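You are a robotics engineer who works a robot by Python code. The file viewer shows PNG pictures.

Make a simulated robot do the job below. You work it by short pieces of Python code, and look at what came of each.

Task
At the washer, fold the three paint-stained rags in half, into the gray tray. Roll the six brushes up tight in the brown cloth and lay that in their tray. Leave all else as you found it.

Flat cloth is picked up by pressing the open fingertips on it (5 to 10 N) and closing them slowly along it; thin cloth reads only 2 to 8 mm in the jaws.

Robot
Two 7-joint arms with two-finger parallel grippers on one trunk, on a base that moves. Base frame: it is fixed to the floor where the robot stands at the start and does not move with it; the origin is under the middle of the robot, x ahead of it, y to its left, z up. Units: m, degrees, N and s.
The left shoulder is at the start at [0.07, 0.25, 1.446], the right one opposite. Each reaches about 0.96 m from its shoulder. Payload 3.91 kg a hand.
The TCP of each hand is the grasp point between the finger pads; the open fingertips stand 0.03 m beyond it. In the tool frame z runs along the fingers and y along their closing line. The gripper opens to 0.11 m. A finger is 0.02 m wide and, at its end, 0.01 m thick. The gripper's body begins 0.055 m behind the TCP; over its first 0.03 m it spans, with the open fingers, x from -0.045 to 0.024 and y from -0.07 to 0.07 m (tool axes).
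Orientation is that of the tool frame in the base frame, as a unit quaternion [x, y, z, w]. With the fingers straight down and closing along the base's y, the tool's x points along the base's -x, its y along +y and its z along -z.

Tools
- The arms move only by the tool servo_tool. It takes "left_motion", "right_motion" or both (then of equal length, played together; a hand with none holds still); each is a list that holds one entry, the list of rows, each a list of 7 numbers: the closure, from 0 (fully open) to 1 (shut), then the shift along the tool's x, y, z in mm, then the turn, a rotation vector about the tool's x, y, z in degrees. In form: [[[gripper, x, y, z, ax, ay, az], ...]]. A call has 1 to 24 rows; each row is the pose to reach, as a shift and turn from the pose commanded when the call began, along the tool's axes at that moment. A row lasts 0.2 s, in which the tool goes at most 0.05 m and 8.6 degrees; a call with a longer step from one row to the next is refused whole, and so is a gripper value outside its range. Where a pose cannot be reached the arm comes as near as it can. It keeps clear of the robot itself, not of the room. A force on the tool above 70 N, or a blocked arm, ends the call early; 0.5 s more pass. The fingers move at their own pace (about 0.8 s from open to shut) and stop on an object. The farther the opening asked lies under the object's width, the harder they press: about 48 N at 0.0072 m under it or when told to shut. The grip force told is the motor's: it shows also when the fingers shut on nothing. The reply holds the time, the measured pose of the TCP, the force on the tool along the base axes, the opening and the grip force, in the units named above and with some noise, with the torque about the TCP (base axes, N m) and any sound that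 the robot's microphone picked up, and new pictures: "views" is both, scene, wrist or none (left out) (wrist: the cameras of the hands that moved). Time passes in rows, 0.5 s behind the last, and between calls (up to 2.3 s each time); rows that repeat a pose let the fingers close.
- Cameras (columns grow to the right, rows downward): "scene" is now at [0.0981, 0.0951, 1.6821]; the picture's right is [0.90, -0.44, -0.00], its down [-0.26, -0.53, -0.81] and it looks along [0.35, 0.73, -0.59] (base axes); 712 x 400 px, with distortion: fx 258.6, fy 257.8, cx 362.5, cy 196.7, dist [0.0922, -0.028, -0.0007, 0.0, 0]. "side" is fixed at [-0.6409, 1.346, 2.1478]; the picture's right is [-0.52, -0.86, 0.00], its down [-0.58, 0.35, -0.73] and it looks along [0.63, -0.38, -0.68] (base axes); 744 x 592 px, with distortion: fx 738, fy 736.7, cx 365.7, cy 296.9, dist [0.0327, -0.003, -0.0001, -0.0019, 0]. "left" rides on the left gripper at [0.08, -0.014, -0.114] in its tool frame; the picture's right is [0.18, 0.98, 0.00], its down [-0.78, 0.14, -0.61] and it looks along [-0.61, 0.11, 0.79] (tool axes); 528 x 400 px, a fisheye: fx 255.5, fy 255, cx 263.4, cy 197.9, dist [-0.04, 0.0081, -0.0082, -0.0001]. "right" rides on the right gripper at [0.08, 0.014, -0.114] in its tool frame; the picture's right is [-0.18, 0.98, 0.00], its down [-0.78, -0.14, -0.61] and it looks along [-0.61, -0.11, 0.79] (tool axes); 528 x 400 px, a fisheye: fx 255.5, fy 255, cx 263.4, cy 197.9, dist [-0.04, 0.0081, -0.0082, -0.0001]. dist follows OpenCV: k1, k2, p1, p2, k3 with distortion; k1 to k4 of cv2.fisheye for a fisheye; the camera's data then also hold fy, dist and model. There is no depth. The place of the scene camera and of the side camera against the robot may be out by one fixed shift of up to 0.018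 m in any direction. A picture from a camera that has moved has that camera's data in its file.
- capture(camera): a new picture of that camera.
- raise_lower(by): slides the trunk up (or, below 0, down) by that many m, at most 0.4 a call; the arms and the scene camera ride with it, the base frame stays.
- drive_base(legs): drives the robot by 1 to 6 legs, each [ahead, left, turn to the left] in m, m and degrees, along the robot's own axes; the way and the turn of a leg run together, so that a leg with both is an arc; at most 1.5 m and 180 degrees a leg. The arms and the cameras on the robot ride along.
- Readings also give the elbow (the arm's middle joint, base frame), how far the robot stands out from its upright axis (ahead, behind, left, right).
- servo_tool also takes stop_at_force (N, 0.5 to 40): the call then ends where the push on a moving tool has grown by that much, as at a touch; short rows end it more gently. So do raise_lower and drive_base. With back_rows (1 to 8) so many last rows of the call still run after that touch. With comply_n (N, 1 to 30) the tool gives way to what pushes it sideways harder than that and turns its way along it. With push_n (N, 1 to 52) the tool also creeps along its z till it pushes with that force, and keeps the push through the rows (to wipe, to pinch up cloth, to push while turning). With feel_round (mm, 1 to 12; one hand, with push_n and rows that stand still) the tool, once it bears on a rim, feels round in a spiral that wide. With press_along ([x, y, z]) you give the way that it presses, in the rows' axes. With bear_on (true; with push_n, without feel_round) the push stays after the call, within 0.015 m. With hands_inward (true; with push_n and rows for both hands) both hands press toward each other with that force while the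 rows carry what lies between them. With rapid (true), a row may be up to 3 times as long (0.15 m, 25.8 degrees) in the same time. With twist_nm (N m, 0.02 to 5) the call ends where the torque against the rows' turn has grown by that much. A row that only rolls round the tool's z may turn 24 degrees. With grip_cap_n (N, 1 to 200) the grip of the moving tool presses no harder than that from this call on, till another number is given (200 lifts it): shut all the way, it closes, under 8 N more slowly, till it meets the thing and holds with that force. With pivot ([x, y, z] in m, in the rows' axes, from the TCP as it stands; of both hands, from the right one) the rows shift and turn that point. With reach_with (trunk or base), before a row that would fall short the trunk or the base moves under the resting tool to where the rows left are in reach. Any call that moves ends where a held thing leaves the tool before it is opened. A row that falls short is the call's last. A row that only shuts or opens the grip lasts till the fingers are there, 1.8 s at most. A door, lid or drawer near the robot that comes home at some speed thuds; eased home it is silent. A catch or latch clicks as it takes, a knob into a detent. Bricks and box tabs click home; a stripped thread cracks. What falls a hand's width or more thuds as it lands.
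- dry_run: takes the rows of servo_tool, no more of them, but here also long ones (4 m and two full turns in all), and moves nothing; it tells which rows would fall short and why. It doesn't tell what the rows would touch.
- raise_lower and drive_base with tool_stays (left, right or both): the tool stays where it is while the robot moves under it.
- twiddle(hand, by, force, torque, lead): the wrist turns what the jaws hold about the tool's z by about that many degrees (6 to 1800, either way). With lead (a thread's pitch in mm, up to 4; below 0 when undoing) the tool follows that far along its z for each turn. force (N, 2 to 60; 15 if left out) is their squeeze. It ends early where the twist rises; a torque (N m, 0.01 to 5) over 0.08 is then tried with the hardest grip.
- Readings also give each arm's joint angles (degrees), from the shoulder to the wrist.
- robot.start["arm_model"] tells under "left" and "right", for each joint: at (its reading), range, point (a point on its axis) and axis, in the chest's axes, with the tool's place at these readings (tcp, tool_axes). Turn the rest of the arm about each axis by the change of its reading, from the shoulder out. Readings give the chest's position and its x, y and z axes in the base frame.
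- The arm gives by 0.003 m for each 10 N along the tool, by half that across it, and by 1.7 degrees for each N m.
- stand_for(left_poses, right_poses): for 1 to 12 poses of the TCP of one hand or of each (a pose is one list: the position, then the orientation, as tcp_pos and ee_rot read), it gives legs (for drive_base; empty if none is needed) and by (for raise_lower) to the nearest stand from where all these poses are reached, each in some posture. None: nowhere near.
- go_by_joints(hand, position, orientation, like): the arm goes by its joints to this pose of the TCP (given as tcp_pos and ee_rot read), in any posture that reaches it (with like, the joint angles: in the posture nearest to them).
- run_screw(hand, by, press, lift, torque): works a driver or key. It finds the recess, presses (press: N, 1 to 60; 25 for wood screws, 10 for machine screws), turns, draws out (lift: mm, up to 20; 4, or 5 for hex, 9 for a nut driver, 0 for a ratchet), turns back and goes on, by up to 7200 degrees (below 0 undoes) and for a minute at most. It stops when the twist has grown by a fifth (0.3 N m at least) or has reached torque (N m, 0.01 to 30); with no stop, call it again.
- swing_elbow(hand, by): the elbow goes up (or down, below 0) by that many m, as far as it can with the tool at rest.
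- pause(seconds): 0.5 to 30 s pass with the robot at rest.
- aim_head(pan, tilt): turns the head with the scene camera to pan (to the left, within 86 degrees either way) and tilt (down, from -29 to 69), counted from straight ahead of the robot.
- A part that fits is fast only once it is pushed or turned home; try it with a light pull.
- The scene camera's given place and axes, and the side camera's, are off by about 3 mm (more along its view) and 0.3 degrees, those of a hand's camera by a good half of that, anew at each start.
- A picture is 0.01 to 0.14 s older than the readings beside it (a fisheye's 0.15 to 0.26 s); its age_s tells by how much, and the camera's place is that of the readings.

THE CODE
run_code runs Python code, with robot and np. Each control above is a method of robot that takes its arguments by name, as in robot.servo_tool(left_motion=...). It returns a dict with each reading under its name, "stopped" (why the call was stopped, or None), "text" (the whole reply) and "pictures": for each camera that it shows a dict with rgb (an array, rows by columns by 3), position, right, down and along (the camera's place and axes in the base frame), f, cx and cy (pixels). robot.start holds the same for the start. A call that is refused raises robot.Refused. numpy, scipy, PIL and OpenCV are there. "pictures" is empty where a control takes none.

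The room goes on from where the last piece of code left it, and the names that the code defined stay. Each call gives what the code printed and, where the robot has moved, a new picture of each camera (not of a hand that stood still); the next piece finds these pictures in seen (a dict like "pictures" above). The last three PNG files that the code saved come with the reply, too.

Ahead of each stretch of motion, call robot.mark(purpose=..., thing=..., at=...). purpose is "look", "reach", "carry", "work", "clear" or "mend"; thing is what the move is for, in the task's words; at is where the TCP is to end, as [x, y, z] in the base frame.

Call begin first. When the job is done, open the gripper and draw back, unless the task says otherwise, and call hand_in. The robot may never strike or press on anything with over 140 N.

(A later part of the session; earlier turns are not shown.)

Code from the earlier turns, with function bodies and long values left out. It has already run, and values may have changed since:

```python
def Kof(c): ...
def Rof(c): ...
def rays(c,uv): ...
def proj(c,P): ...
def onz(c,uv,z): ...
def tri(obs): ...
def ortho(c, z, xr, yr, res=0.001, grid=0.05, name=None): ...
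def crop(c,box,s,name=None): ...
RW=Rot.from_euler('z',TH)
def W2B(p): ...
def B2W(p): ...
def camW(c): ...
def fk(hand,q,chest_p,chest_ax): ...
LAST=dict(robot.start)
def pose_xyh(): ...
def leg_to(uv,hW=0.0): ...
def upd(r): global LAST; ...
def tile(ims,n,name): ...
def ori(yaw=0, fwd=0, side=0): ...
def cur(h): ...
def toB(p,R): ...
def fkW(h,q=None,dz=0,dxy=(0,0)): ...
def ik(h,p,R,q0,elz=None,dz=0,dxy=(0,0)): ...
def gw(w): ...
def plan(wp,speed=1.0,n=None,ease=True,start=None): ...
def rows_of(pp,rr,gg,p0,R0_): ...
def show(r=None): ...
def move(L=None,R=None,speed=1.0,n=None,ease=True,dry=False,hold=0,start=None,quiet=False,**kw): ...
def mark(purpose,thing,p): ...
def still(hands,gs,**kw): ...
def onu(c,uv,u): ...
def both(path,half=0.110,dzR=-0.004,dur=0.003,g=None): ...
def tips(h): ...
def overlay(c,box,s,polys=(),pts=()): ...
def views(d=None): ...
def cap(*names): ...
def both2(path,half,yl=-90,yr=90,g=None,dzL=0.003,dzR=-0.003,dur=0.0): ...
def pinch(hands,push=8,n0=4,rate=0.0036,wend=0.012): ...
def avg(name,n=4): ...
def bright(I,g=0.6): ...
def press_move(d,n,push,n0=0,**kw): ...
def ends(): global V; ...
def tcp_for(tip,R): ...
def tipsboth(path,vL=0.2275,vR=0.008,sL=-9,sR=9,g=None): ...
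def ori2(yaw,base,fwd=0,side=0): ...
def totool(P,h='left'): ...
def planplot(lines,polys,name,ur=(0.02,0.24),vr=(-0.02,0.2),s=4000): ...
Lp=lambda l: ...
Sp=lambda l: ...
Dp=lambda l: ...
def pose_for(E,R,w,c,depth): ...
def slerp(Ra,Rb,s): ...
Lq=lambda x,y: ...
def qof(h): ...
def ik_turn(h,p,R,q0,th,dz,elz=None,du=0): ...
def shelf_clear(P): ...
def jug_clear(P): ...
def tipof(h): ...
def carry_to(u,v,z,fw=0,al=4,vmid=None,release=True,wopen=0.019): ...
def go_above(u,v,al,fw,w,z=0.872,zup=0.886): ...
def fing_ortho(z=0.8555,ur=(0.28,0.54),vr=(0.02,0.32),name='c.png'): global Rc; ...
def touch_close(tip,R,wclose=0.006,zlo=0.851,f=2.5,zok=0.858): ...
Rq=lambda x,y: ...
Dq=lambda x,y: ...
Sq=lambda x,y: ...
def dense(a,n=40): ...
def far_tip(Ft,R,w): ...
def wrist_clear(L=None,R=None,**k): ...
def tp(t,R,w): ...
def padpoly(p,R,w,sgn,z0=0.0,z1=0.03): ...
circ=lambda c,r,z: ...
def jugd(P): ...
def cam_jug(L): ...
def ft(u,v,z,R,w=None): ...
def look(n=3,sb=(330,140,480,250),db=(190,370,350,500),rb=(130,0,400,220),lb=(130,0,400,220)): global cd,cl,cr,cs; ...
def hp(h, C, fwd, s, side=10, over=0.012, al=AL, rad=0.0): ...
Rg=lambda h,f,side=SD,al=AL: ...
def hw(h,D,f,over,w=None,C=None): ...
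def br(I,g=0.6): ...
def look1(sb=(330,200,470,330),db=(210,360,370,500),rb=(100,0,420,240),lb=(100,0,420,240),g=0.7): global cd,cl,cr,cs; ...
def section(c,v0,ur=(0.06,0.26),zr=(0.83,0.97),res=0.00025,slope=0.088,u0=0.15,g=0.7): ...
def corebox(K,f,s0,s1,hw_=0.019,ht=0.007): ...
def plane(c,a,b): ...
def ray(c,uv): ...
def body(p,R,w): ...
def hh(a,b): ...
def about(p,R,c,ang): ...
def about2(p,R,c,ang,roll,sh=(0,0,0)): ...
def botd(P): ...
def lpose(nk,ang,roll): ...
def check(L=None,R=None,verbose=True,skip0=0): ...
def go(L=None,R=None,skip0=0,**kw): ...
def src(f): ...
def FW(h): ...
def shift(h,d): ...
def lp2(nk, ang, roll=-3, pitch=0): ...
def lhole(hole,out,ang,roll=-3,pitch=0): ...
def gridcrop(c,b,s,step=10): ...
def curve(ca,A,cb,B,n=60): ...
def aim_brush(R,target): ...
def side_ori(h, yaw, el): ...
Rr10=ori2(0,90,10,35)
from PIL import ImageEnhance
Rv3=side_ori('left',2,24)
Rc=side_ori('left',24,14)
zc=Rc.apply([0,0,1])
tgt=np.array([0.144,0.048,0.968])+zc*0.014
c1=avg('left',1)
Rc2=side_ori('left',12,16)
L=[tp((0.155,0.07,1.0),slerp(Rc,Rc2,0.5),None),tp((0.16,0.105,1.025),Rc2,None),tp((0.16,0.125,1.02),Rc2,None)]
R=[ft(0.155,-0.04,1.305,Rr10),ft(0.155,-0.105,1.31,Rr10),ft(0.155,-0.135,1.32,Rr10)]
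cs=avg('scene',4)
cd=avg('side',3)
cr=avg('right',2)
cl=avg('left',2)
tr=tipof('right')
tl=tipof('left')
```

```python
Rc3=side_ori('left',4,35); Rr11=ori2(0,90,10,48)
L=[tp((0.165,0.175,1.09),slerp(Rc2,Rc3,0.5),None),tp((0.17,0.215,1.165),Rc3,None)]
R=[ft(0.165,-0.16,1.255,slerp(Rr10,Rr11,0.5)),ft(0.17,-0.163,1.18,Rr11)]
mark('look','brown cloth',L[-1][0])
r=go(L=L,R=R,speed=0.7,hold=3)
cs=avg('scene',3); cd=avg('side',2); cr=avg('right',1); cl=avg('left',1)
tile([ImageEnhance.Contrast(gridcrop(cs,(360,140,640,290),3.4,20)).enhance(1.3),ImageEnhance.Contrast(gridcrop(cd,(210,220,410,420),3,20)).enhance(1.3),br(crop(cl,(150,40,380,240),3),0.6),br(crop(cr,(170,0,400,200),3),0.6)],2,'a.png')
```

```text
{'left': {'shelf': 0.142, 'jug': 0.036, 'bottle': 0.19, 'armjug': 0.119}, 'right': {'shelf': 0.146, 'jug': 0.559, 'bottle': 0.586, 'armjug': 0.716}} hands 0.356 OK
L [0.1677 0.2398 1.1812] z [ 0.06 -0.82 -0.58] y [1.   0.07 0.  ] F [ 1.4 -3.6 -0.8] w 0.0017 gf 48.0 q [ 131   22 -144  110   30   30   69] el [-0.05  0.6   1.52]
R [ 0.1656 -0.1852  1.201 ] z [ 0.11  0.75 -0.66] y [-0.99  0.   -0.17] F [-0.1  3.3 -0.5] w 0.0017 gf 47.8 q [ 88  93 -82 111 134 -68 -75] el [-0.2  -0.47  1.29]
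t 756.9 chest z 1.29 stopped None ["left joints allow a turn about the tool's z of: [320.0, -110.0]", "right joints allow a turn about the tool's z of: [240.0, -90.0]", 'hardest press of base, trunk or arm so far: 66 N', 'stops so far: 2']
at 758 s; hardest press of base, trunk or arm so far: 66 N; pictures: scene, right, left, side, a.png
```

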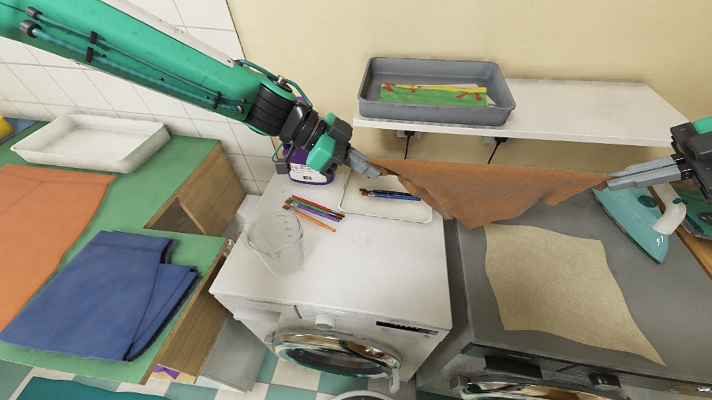

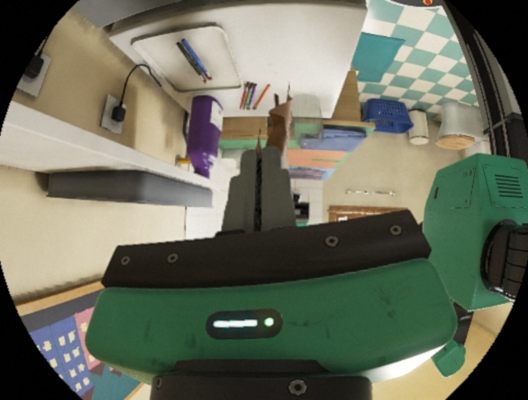

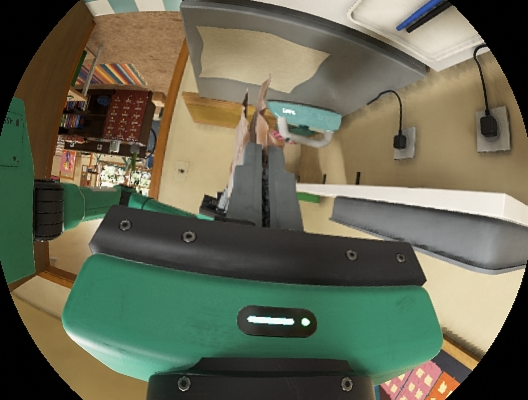

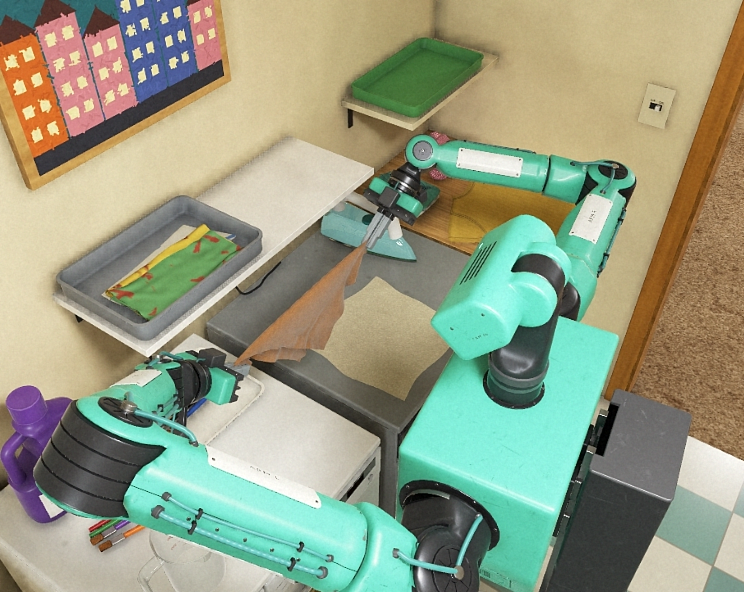

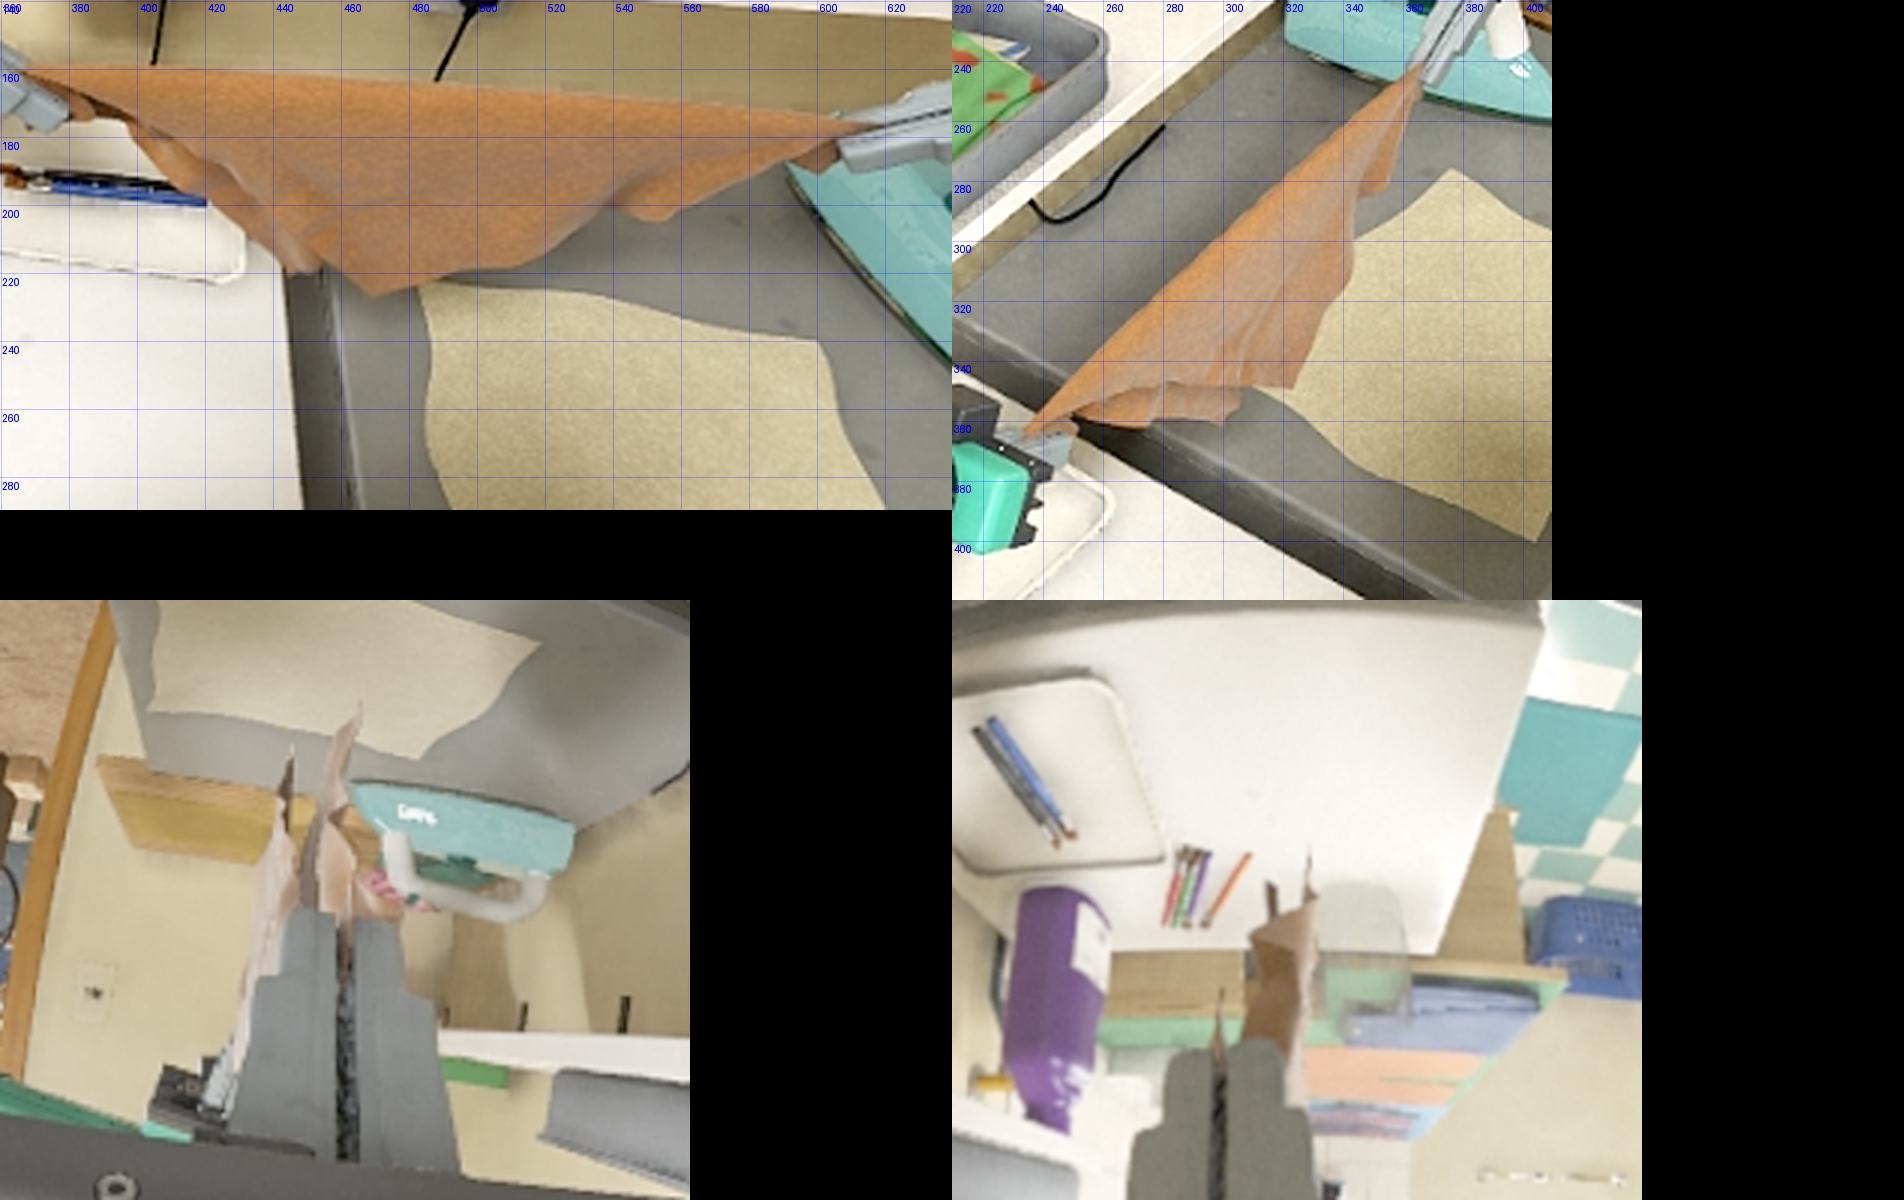

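```python
tr=tipof('right'); tl=tipof('left')
for nm,o in (('near tip',[(cs,(469,226)),(cd,(323,349)),(cl,(247,89)),(cr,(289,82))]),('far tip',[(cd,(300,361)),(cl,(270,74)),(cr,(276,94))]),('pleat',[(cs,(452,214)),(cd,(304,349))])):
    x=tri(o); print(nm,x,round(float(np.linalg.norm(x[0]-tr)),3),round(float(np.linalg.norm(x[0]-tl)),3))
tile([ImageEnhance.Contrast(gridcrop(cs,(390,160,520,235),7.4,20)).enhance(1.6),ImageEnhance.Contrast(gridcrop(cd,(245,290,345,370),8,20)).enhance(1.6)],2,'a.png')
```

```text
near tip (array([0.1599, 0.0068, 1.0315]), [0.0026, 0.0013, 0.0034, 0.0036]) 0.226 0.247
far tip (array([0.1827, 0.0556, 1.0242]), [0.0008, 0.0022, 0.0015]) 0.269 0.213
pleat (array([0.1756, 0.0475, 1.0533]), [0.0021, 0.0021]) 0.246 0.201
at 758 s; hardest press of base, trunk or arm so far: 66 N; pictures: a.png
```

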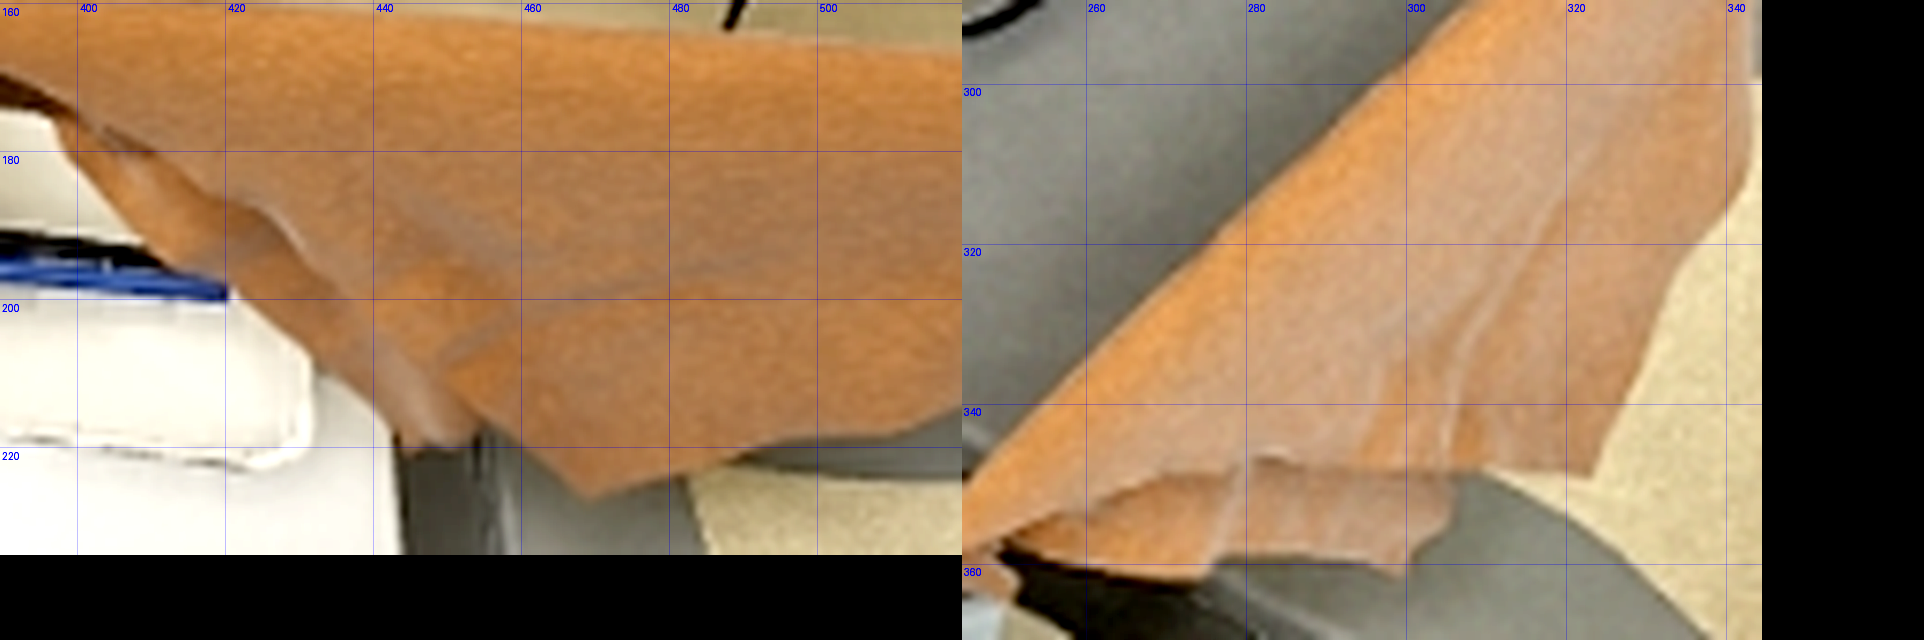

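```python
R=[ft(0.16,-0.06,1.25,slerp(Rr11,Rr10,0.6)),ft(0.15,0.06,1.3,Rr10)]
L=[tp((0.165,0.205,1.14),Rc3,None),tp((0.155,0.19,1.1),Rc3,None)]
mark('mend','brown cloth, spread again',R[-1][0])
r=go(L=L,R=R,speed=0.8,quiet=True)
r=still(['left'],[gw(0.05)])
r=go(L=[tp((0.13,0.25,1.13),side_ori('left',4,40),0.056)],speed=0.9,hold=2)
look1((380,90,520,290),(240,230,380,430),(150,0,450,260),(170,0,420,220))
```

```text
{'left': {'shelf': 0.143, 'jug': 0.092, 'bottle': 0.193, 'armjug': 0.225}, 'right': {'shelf': 0.149, 'jug': 0.427, 'bottle': 0.434, 'armjug': 0.653}} hands 0.2 OK
L [0.1541 0.2149 1.1162] z [ 0.06 -0.82 -0.57] y [ 1.    0.07 -0.  ] F [ 1.4  0.  -0.2] w 0.0505 gf 0.0 q [ 119   24 -137  111   23   19   70] el [-0.02  0.62  1.46]
R [0.1455 0.0419 1.3236] z [ 0.14  0.57 -0.81] y [-0.98  0.   -0.18] F [-0.3 -0.6 -0.7] w 0.0017 gf 48.2 q [105  63 -76 122 114 -73 -22] el [-0.01 -0.39  1.35]
t 760.8 chest z 1.2909 stopped None ["left joints allow a turn about the tool's z of: [320.0, -120.0]", 'hardest press of base, trunk or arm so far: 66 N', 'stops so far: 2']
{'left': {'shelf': 0.165, 'jug': 0.106, 'bottle': 0.201, 'armjug': 0.244}} hands 0.21 OK
L [0.1282 0.2736 1.1493] z [ 0.05 -0.77 -0.64] y [ 1.    0.07 -0.  ] F [ 1.2  0.2 -0.2] w 0.0563 gf 0.1 q [ 131   28 -146  117   18   24   75] el [-0.07  0.64  1.51]
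R [0.1457 0.0424 1.3236] z [ 0.14  0.57 -0.81] y [-0.98  0.   -0.18] F [ 0.1 -0.6 -0.8] w 0.0017 gf 48.4 q [105  63 -76 122 114 -73 -22] el [-0.01 -0.39  1.35]
t 762.4 chest z 1.2901 stopped None ["left joints allow a turn about the tool's z of: [320.0, -100.0]", 'hardest press of base, trunk or arm so far: 66 N', 'stops so far: 2']
at 763 s; hardest press of base, trunk or arm so far: 66 N; pictures: scene, right, left, side, a.png
```

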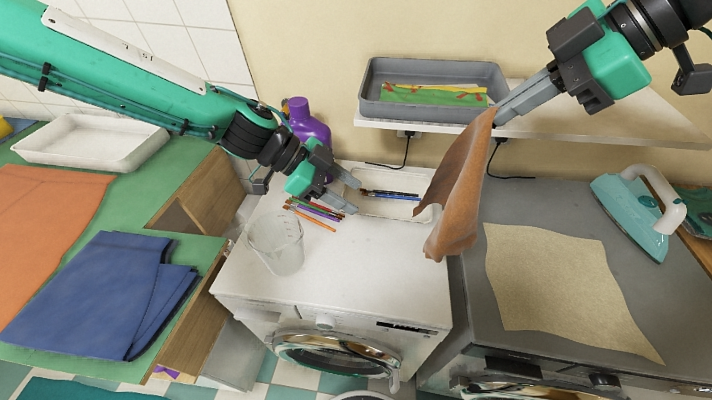

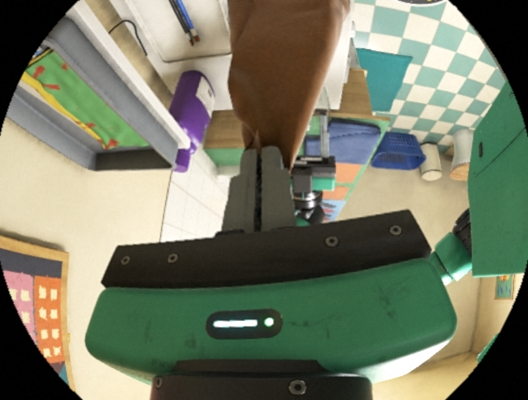

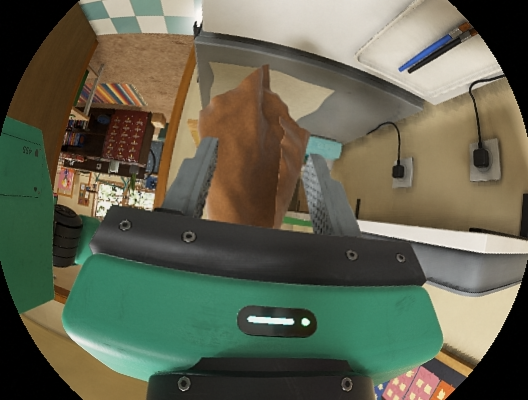

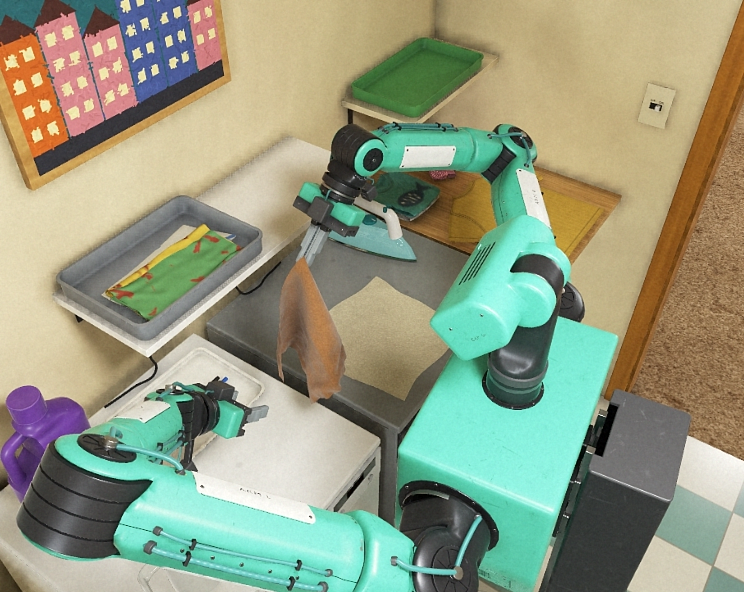

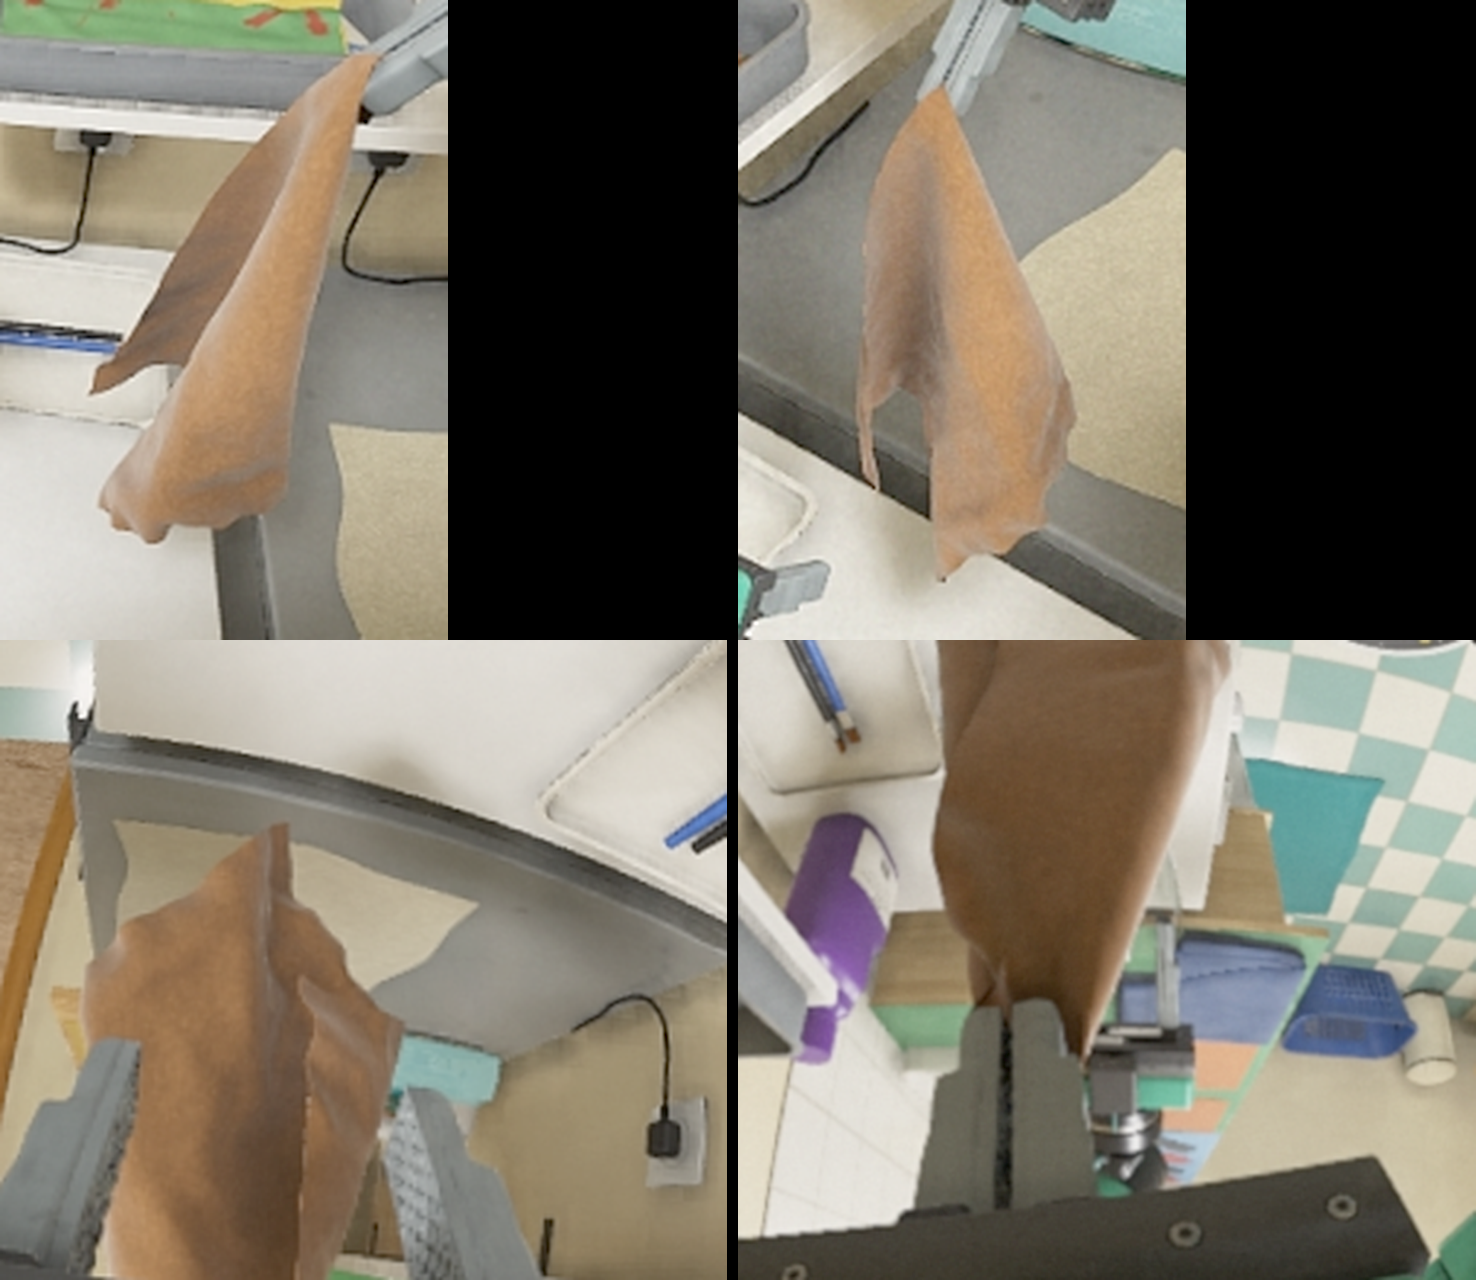

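```python
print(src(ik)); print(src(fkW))
cl=avg('left',1); cs=avg('scene',1); cd=avg('side',1)
tile([gridcrop(cl,(230,90,330,190),6),gridcrop(cs,(395,170,465,240),8),gridcrop(cd,(260,325,330,395),8)],3,'a.png')
```

```text
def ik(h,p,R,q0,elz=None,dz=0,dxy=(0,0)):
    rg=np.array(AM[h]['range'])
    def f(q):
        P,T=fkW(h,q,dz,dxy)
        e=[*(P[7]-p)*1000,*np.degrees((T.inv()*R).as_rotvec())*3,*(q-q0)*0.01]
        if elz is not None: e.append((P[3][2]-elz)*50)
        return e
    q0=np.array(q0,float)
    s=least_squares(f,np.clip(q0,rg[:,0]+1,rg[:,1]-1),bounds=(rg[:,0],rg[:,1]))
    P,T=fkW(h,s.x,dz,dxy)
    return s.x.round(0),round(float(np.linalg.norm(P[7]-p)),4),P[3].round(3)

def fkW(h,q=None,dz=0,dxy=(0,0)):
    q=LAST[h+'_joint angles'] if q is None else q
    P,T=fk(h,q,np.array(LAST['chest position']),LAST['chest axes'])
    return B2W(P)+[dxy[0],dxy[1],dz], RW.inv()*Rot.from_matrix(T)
at 766 s; hardest press of base, trunk or arm so far: 66 N; pictures: a.png
```

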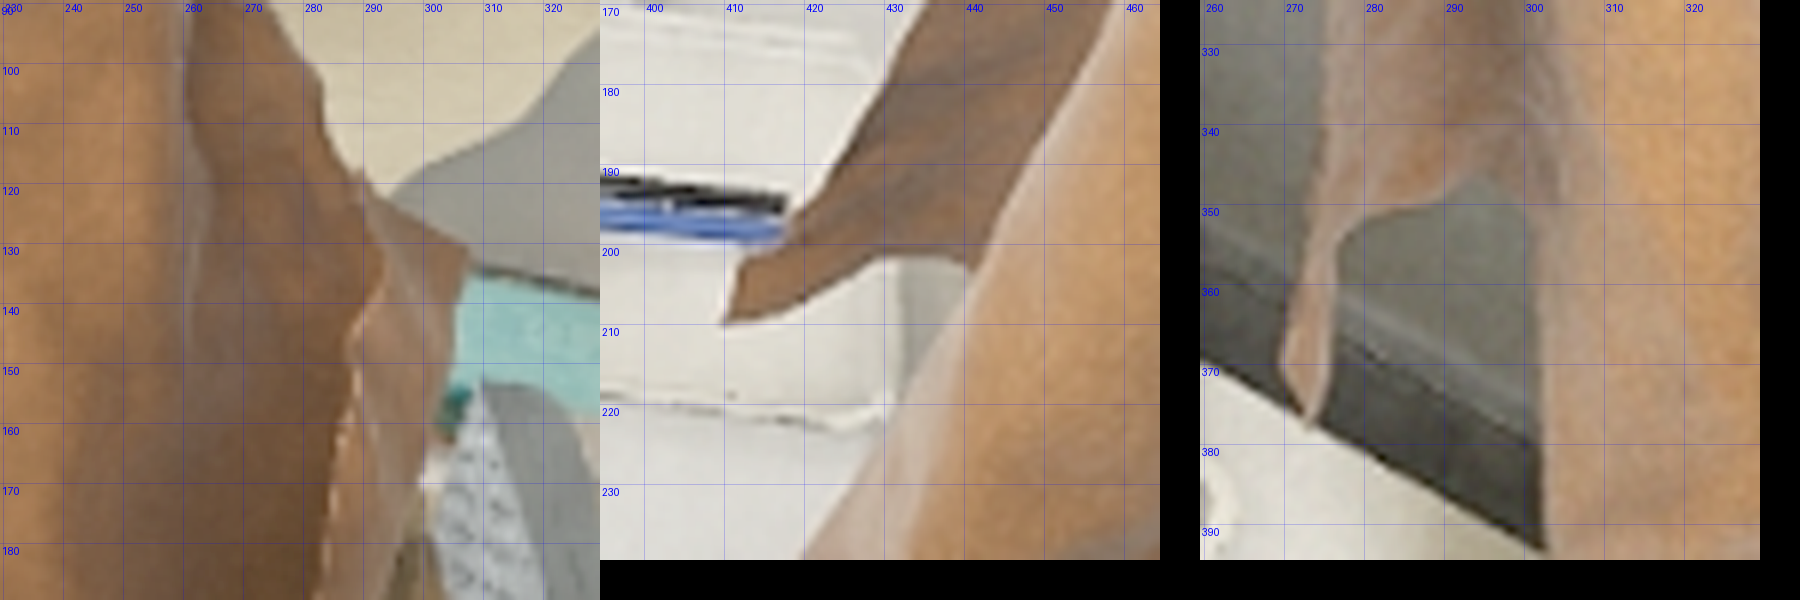

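```python
tr=tipof('right')
B=tri([(cl,(289,118)),(cs,(409.5,210)),(cd,(273,378.5))]); print('corner',B,np.linalg.norm(B[0]-tr))
F_=tri([(cl,(308,131)),(cs,(432,201.5))]); print('fold',F_)
print('long edge'); _=curve(cl,[(294,134),(287,147),(284,170)],cs,[(410,209),(412,201),(421,194),(429,180),(436,166)])
print('short edge'); _=curve(cl,[(295,123),(301,127)],cs,[(410,210),(418,208),(425,204),(431,201.5)])
Rg5=side_ori('left',18,12); zc=Rg5.apply([0,0,1])
tgt=B[0]+[0,0,0.018]+zc*0.028; pre=tgt-zc*0.07+[0,0,0.02]
pp=tp(pre,Rg5,0.056)
q,e,el=ik('left',pp[0],Rg5,[80,45,-94,120,118,-27,-45],1.22); print(q,e,el)
q0=np.array(LAST['left_joint angles'])
for t in np.linspace(0,1,8):
    P,T=fkW('left',q0+(q-q0)*t); Bd=body(P[7],T,0.056); print(round(t,2),P[7].round(3),'jug',round(jugd(Bd),3),'arm',round(jug_clear(P),3),'shelf',round(shelf_clear(P),3),'bot',round(botd(Bd),3))
```

```text
corner (array([0.1711, 0.1428, 1.0563]), [0.0036, 0.0019, 0.0052]) 0.2578161515785741
fold (array([0.2097, 0.0896, 1.0472]), [0.0, 0.0])
long edge
(294, 134) (array([0.1765, 0.1396, 1.0723]), [0.0001, 0.0001])
(287, 147) (array([0.1708, 0.1379, 1.089 ]), [0.0002, 0.0002])
(284, 170) (array([0.1745, 0.1232, 1.1133]), [0.0002, 0.0002])
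short edge
(295, 123) (array([0.1807, 0.1231, 1.0525]), [0.0, 0.0])
(301, 127) (array([0.1929, 0.11  , 1.0512]), [0.0001, 0.0001])
[ 77.  43. -97. 117. 135.  -4. -62.] 0.0 [-0.062  0.716  1.218]
0.0 [0.126 0.271 1.15 ] jug 0.139 arm 0.273 shelf 0.25 bot 0.217
0.14 [0.133 0.234 1.154] jug 0.111 arm 0.248 shelf 0.243 bot 0.219
0.29 [0.143 0.211 1.156] jug 0.094 arm 0.227 shelf 0.241 bot 0.219
0.43 [0.154 0.2   1.153] jug 0.083 arm 0.209 shelf 0.241 bot 0.217
0.57 [0.161 0.197 1.144] jug 0.07 arm 0.194 shelf 0.244 bot 0.215
0.71 [0.162 0.199 1.132] jug 0.056 arm 0.179 shelf 0.247 bot 0.216
0.86 [0.159 0.204 1.121] jug 0.041 arm 0.166 shelf 0.252 bot 0.218
1.0 [0.151 0.211 1.113] jug 0.027 arm 0.152 shelf 0.259 bot 0.221
at 766 s; hardest press of base, trunk or arm so far: 66 N; pictures: none, as the robot has not moved
```

```python
Rg5=side_ori('left',0,26); zc=Rg5.apply([0,0,1])
tgt=np.array([0.179,0.116,1.069]); pre=tgt-zc*0.085+[0,0,0.01]
pp=tp(pre,Rg5,0.056)
q,e,el=ik('left',pp[0],Rg5,[80,45,-94,120,118,-27,-45],1.23); print(q,e,el)
ok=True
for t in np.linspace(0,1,8):
    P,T=fkW('left',q0+(q-q0)*t); Bd=body(P[7],T,0.056); print(round(t,2),P[7].round(3),'jug',round(jugd(Bd),3),'arm',round(jug_clear(P),3),'shelf',round(shelf_clear(P),3)); ok&=jugd(Bd)>0.03
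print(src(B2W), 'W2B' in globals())
if ok:
    mark('mend','corner of the brown cloth',tp(tgt,Rg5,0.05)[0])
    r=upd(robot.go_by_joints(hand='left',position=[float(x) for x in np.ravel(W2B(pp[0]))],orientation=[float(x) for x in (RW*Rg5).as_quat()],like=[float(x) for x in q])); show(r)
    cl=avg('left',1); cs=avg('scene',1); cd=avg('side',1)
    tile([gridcrop(cl,(200,70,340,220),4),gridcrop(cs,(375,170,465,240),7),gridcrop(cd,(240,325,330,415),6.5)],3,'a.png')
```

```text
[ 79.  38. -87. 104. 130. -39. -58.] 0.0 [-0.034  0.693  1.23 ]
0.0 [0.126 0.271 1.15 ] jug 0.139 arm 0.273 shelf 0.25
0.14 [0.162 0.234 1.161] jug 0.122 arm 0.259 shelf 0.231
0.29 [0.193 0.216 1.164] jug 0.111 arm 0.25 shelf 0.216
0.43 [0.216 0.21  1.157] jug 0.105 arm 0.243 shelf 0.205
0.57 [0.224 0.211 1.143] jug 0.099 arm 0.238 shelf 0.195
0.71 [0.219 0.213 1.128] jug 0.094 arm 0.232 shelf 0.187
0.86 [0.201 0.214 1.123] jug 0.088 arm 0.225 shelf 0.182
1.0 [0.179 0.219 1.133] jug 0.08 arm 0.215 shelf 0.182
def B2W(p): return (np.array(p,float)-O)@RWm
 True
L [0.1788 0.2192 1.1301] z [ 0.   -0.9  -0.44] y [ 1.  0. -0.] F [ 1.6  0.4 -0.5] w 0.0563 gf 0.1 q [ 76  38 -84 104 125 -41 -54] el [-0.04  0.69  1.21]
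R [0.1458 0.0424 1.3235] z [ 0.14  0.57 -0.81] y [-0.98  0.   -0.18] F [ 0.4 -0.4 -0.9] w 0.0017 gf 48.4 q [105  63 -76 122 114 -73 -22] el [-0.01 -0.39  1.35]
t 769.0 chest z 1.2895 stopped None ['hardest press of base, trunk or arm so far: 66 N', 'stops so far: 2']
at 769 s; hardest press of base, trunk or arm so far: 66 N; pictures: scene, left, side, a.png
```

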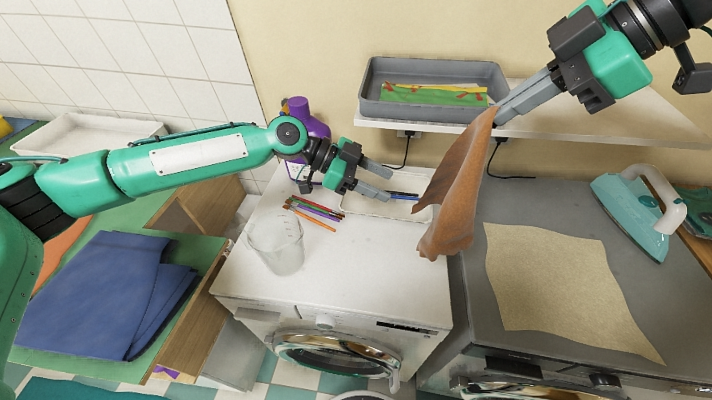

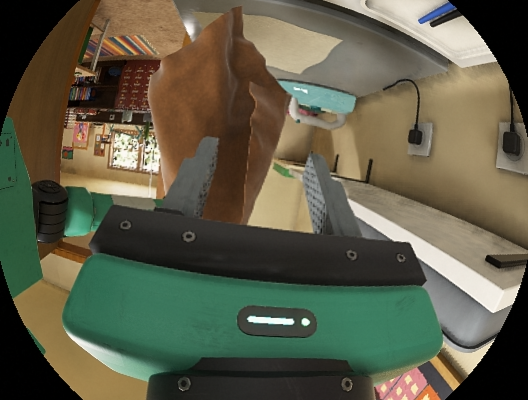

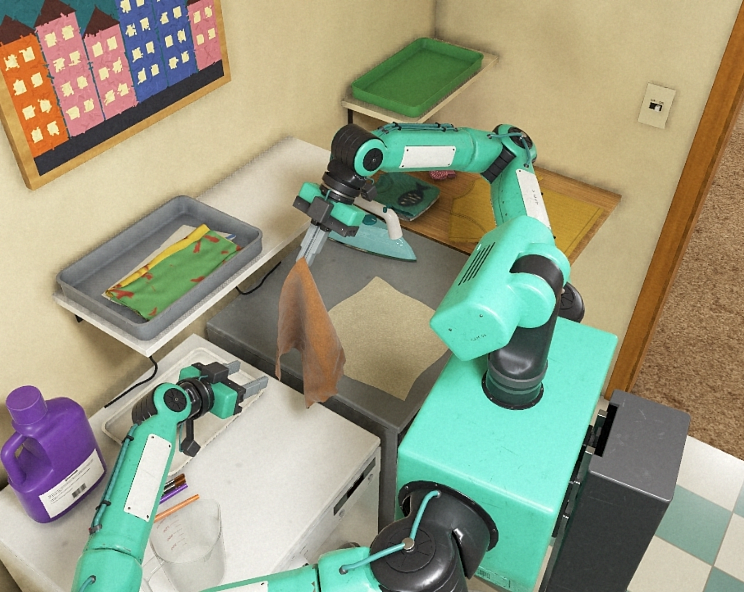

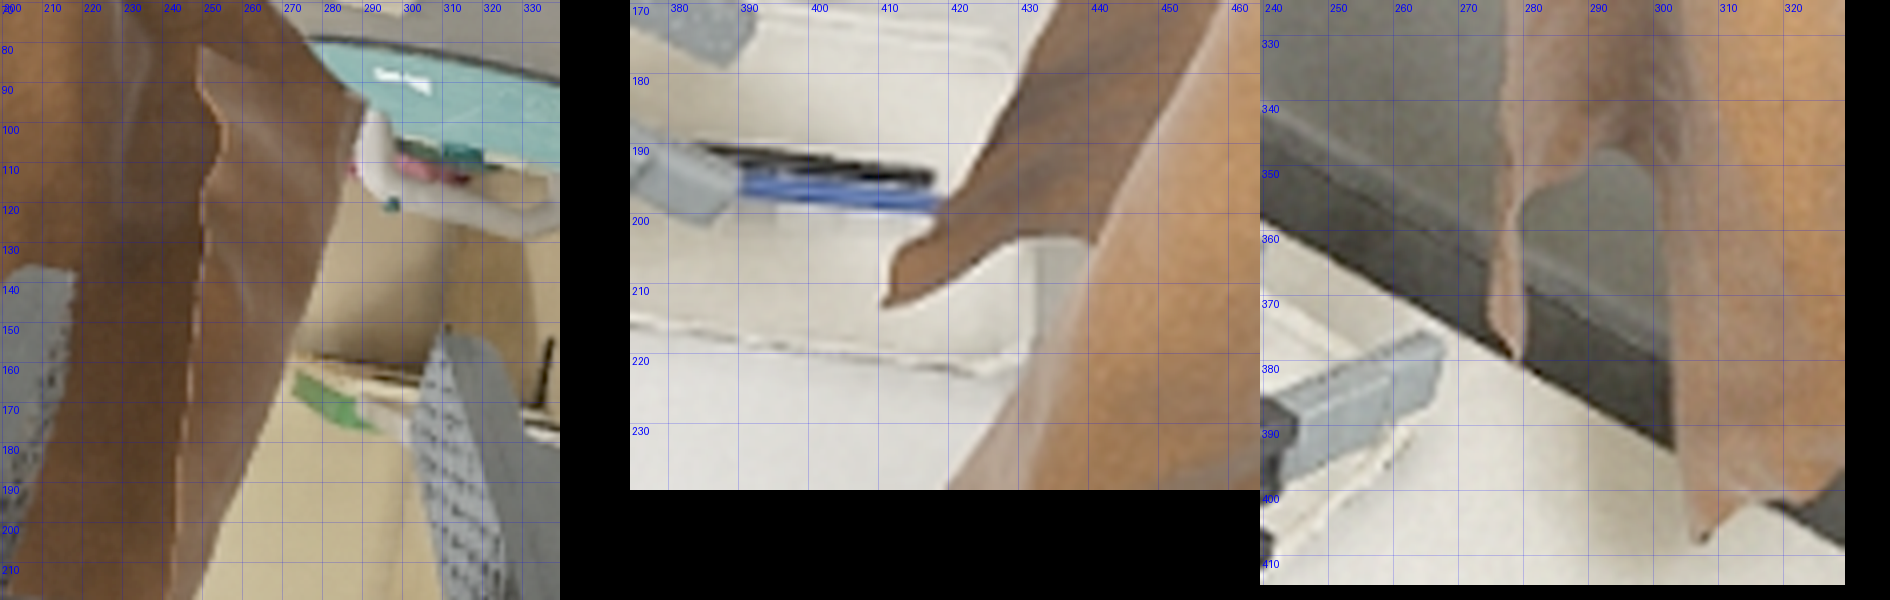

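```python
B=tri([(cl,(249,80)),(cs,(410.5,213.3)),(cd,(279,381))]); print(B)
tgt=B[0]+np.array([0.01,-0.026,0.010])
L=[tp(tgt-zc*0.04+[0,0,0.002],Rg5,0.05),tp(tgt,Rg5,0.046)]
mark('mend','corner of the brown cloth',L[-1][0])
r=go(L=L,speed=0.7,quiet=True)
c1=avg('left',1)
r=still(['left'],[1.0])
if LAST['left_grip_force']<12: upd(robot.pause(seconds=0.5)); show()
cl=avg('left',1); cs=avg('scene',1); cd=avg('side',1)
tile([br(crop(c1,(170,60,360,240),3),0.6),br(crop(cl,(170,60,360,240),3),0.6),br(crop(cs,(370,150,500,290),4),0.7),br(crop(cd,(240,300,360,430),4.5),0.7)],2,'a.png')
```

```text
(array([0.1612, 0.1404, 1.0541]), [0.0032, 0.0011, 0.003])
{'left': {'shelf': 0.134, 'jug': 0.056, 'bottle': 0.176, 'armjug': 0.168}} hands 0.19 OK
L [0.1717 0.1414 1.0762] z [-0.   -0.9  -0.44] y [ 1. -0. -0.] F [ 1.5  0.2 -0.6] w 0.0017 gf 48.0 q [ 74  28 -89 101 118 -33 -50] el [-0.    0.64  1.19]
R [0.1457 0.0421 1.3234] z [ 0.14  0.57 -0.81] y [-0.98  0.   -0.18] F [ 0.1 -0.3 -0.7] w 0.0017 gf 48.1 q [105  63 -76 122 114 -73 -22] el [-0.01 -0.39  1.35]
t 771.5 chest z 1.2904 stopped None ["left joints allow a turn about the tool's z of: [130.0, -250.0]", 'hardest press of base, trunk or arm so far: 66 N', 'stops so far: 2']
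at 772 s; hardest press of base, trunk or arm so far: 66 N; pictures: scene, left, side, a.png
```

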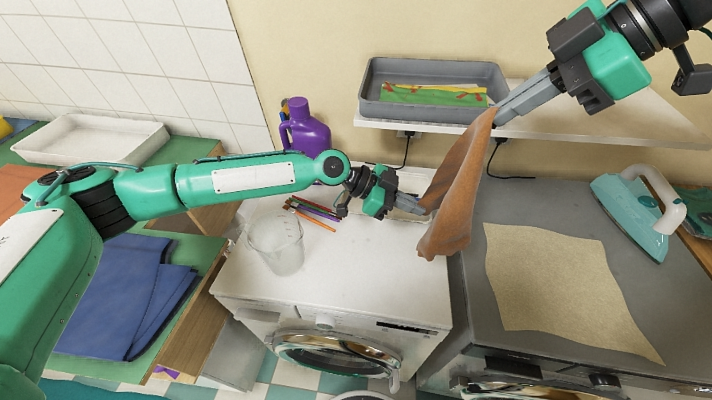

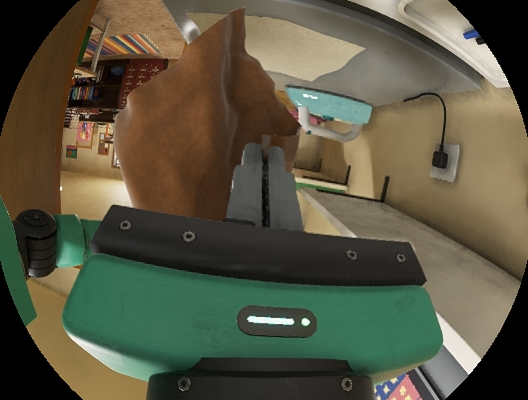

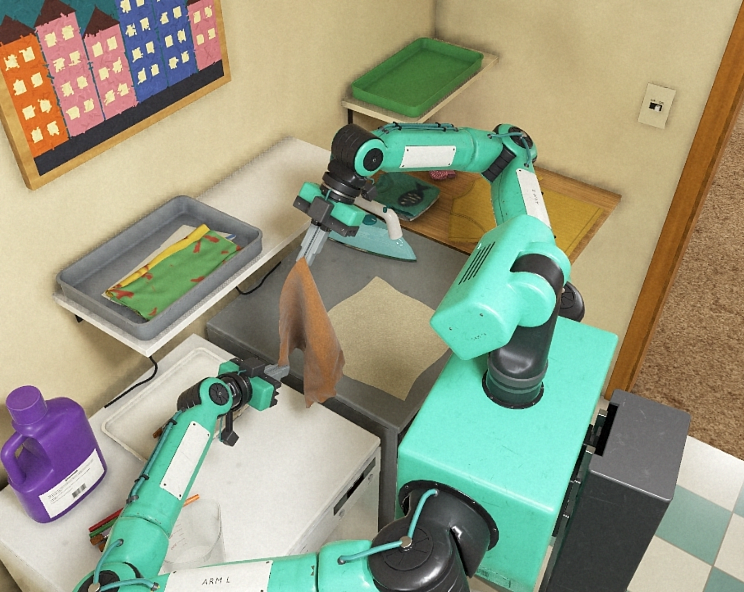

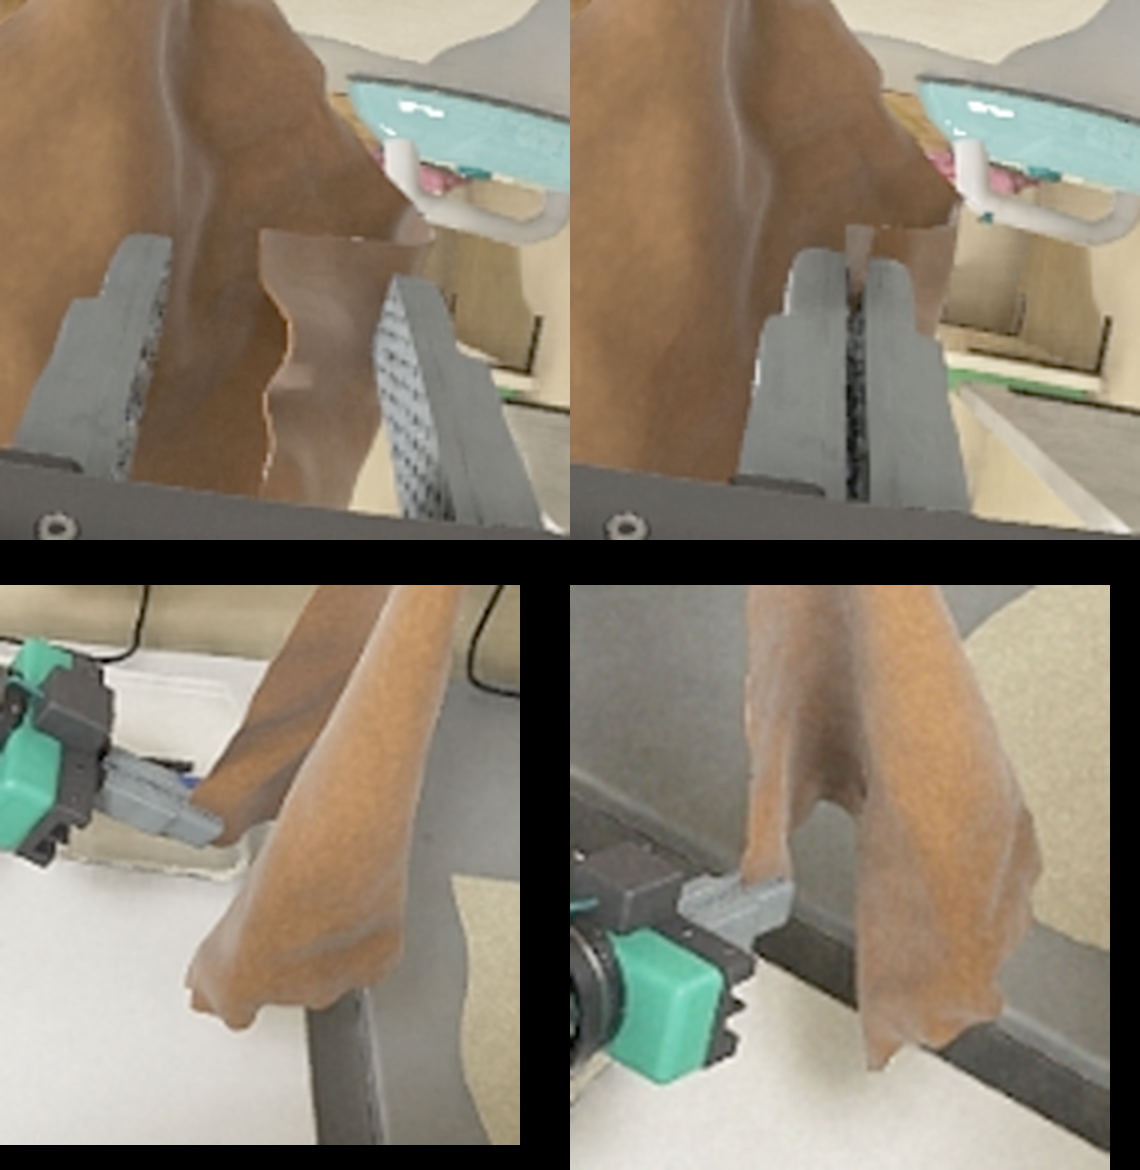

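```python
import io, contextlib
def dry(L=None,R=None,**k):
    with contextlib.redirect_stdout(io.StringIO()): r=move(L=L,R=R,dry=True,**k)
    print(r['text'])
LH=ori(-180,35,-22); RH=ori(0,8,28)
Ls=[tp((0.185,0.23,1.125),slerp(Rg5,LH,0.3),None),tp((0.225,0.305,1.14),slerp(Rg5,LH,0.65),None),tp((0.25,0.32,1.125),LH,None)]
Rs=[ft(0.125,0.035,1.25,slerp(Rr10,RH,0.2)),ft(0.065,0.13,1.17,slerp(Rr10,RH,0.6)),ft(0.0,0.30,1.125,RH)]
check(Ls,Rs); dry(Ls,Rs)
LE=ori(-180,18,-4); RE=ori(0,5,25)
L2=[tp((0.26,0.2,1.0),slerp(LH,LE,0.5),None),tp((0.268,0.07,0.868),LE,None)]
R2=[ft(0.003,0.19,1.0,slerp(RH,RE,0.5)),ft(0.006,0.07,0.868,RE)]
check(Ls+L2,Rs+R2); dry(Ls+L2,Rs+R2)
for h,W_ in (('left',Ls+L2),('right',Rs+R2)):
    q=np.array(LAST[h+'_joint angles'])
    for w in W_:
        q,e,el=ik(h,w[0],w[1],q,1.27); print(h,q,e,el)
```

```text
{'left': {'shelf': 0.12, 'jug': 0.065, 'bottle': 0.137, 'armjug': 0.184}, 'right': {'shelf': 0.171, 'jug': 0.171, 'bottle': 0.39, 'armjug': 0.379}} hands 0.112 OK
every row is in reach
{'left': {'shelf': 0.071, 'jug': 0.065, 'bottle': 0.137, 'armjug': 0.163}, 'right': {'shelf': 0.172, 'jug': 0.162, 'bottle': 0.389, 'armjug': 0.361}} hands 0.113 OK
every row is in reach
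left [ 86.  38. -87. 105. 115. -51. -74.] 0.0 [-0.032  0.695  1.27 ]
left [  85.   42.  -79.  106.   95.  -64. -100.] 0.0 [-0.047  0.711  1.27 ]
left [  86.   43.  -84.  114.   68.  -58. -119.] 0.0 [-0.057  0.72   1.27 ]
left [  87.   20. -101.  100.   61.  -59. -102.] 0.0 [0.041 0.59  1.27 ]
left [  89.  -12. -124.   70.   81.  -50.  -98.] 0.0 [0.077 0.377 1.269]
right [ 81.  65. -53. 129. 106. -80.  -1.] 0.0 [-0.02  -0.402  1.271]
right [ 84.  52. -70. 140.  87. -74.  58.] 0.0 [ 0.048 -0.341  1.27 ]
right [ 87.  18. -82. 131.  71. -77. 120.] 0.0 [ 0.145 -0.128  1.27 ]
right [  88.   36. -108.  140.   55.  -58.  119.] 0.0 [ 0.11  -0.247  1.27 ]
right [  89.   48. -138.  135.   32.  -37.  118.] 0.0 [ 0.062 -0.324  1.269]
at 772 s; hardest press of base, trunk or arm so far: 66 N; pictures: scene, side
```

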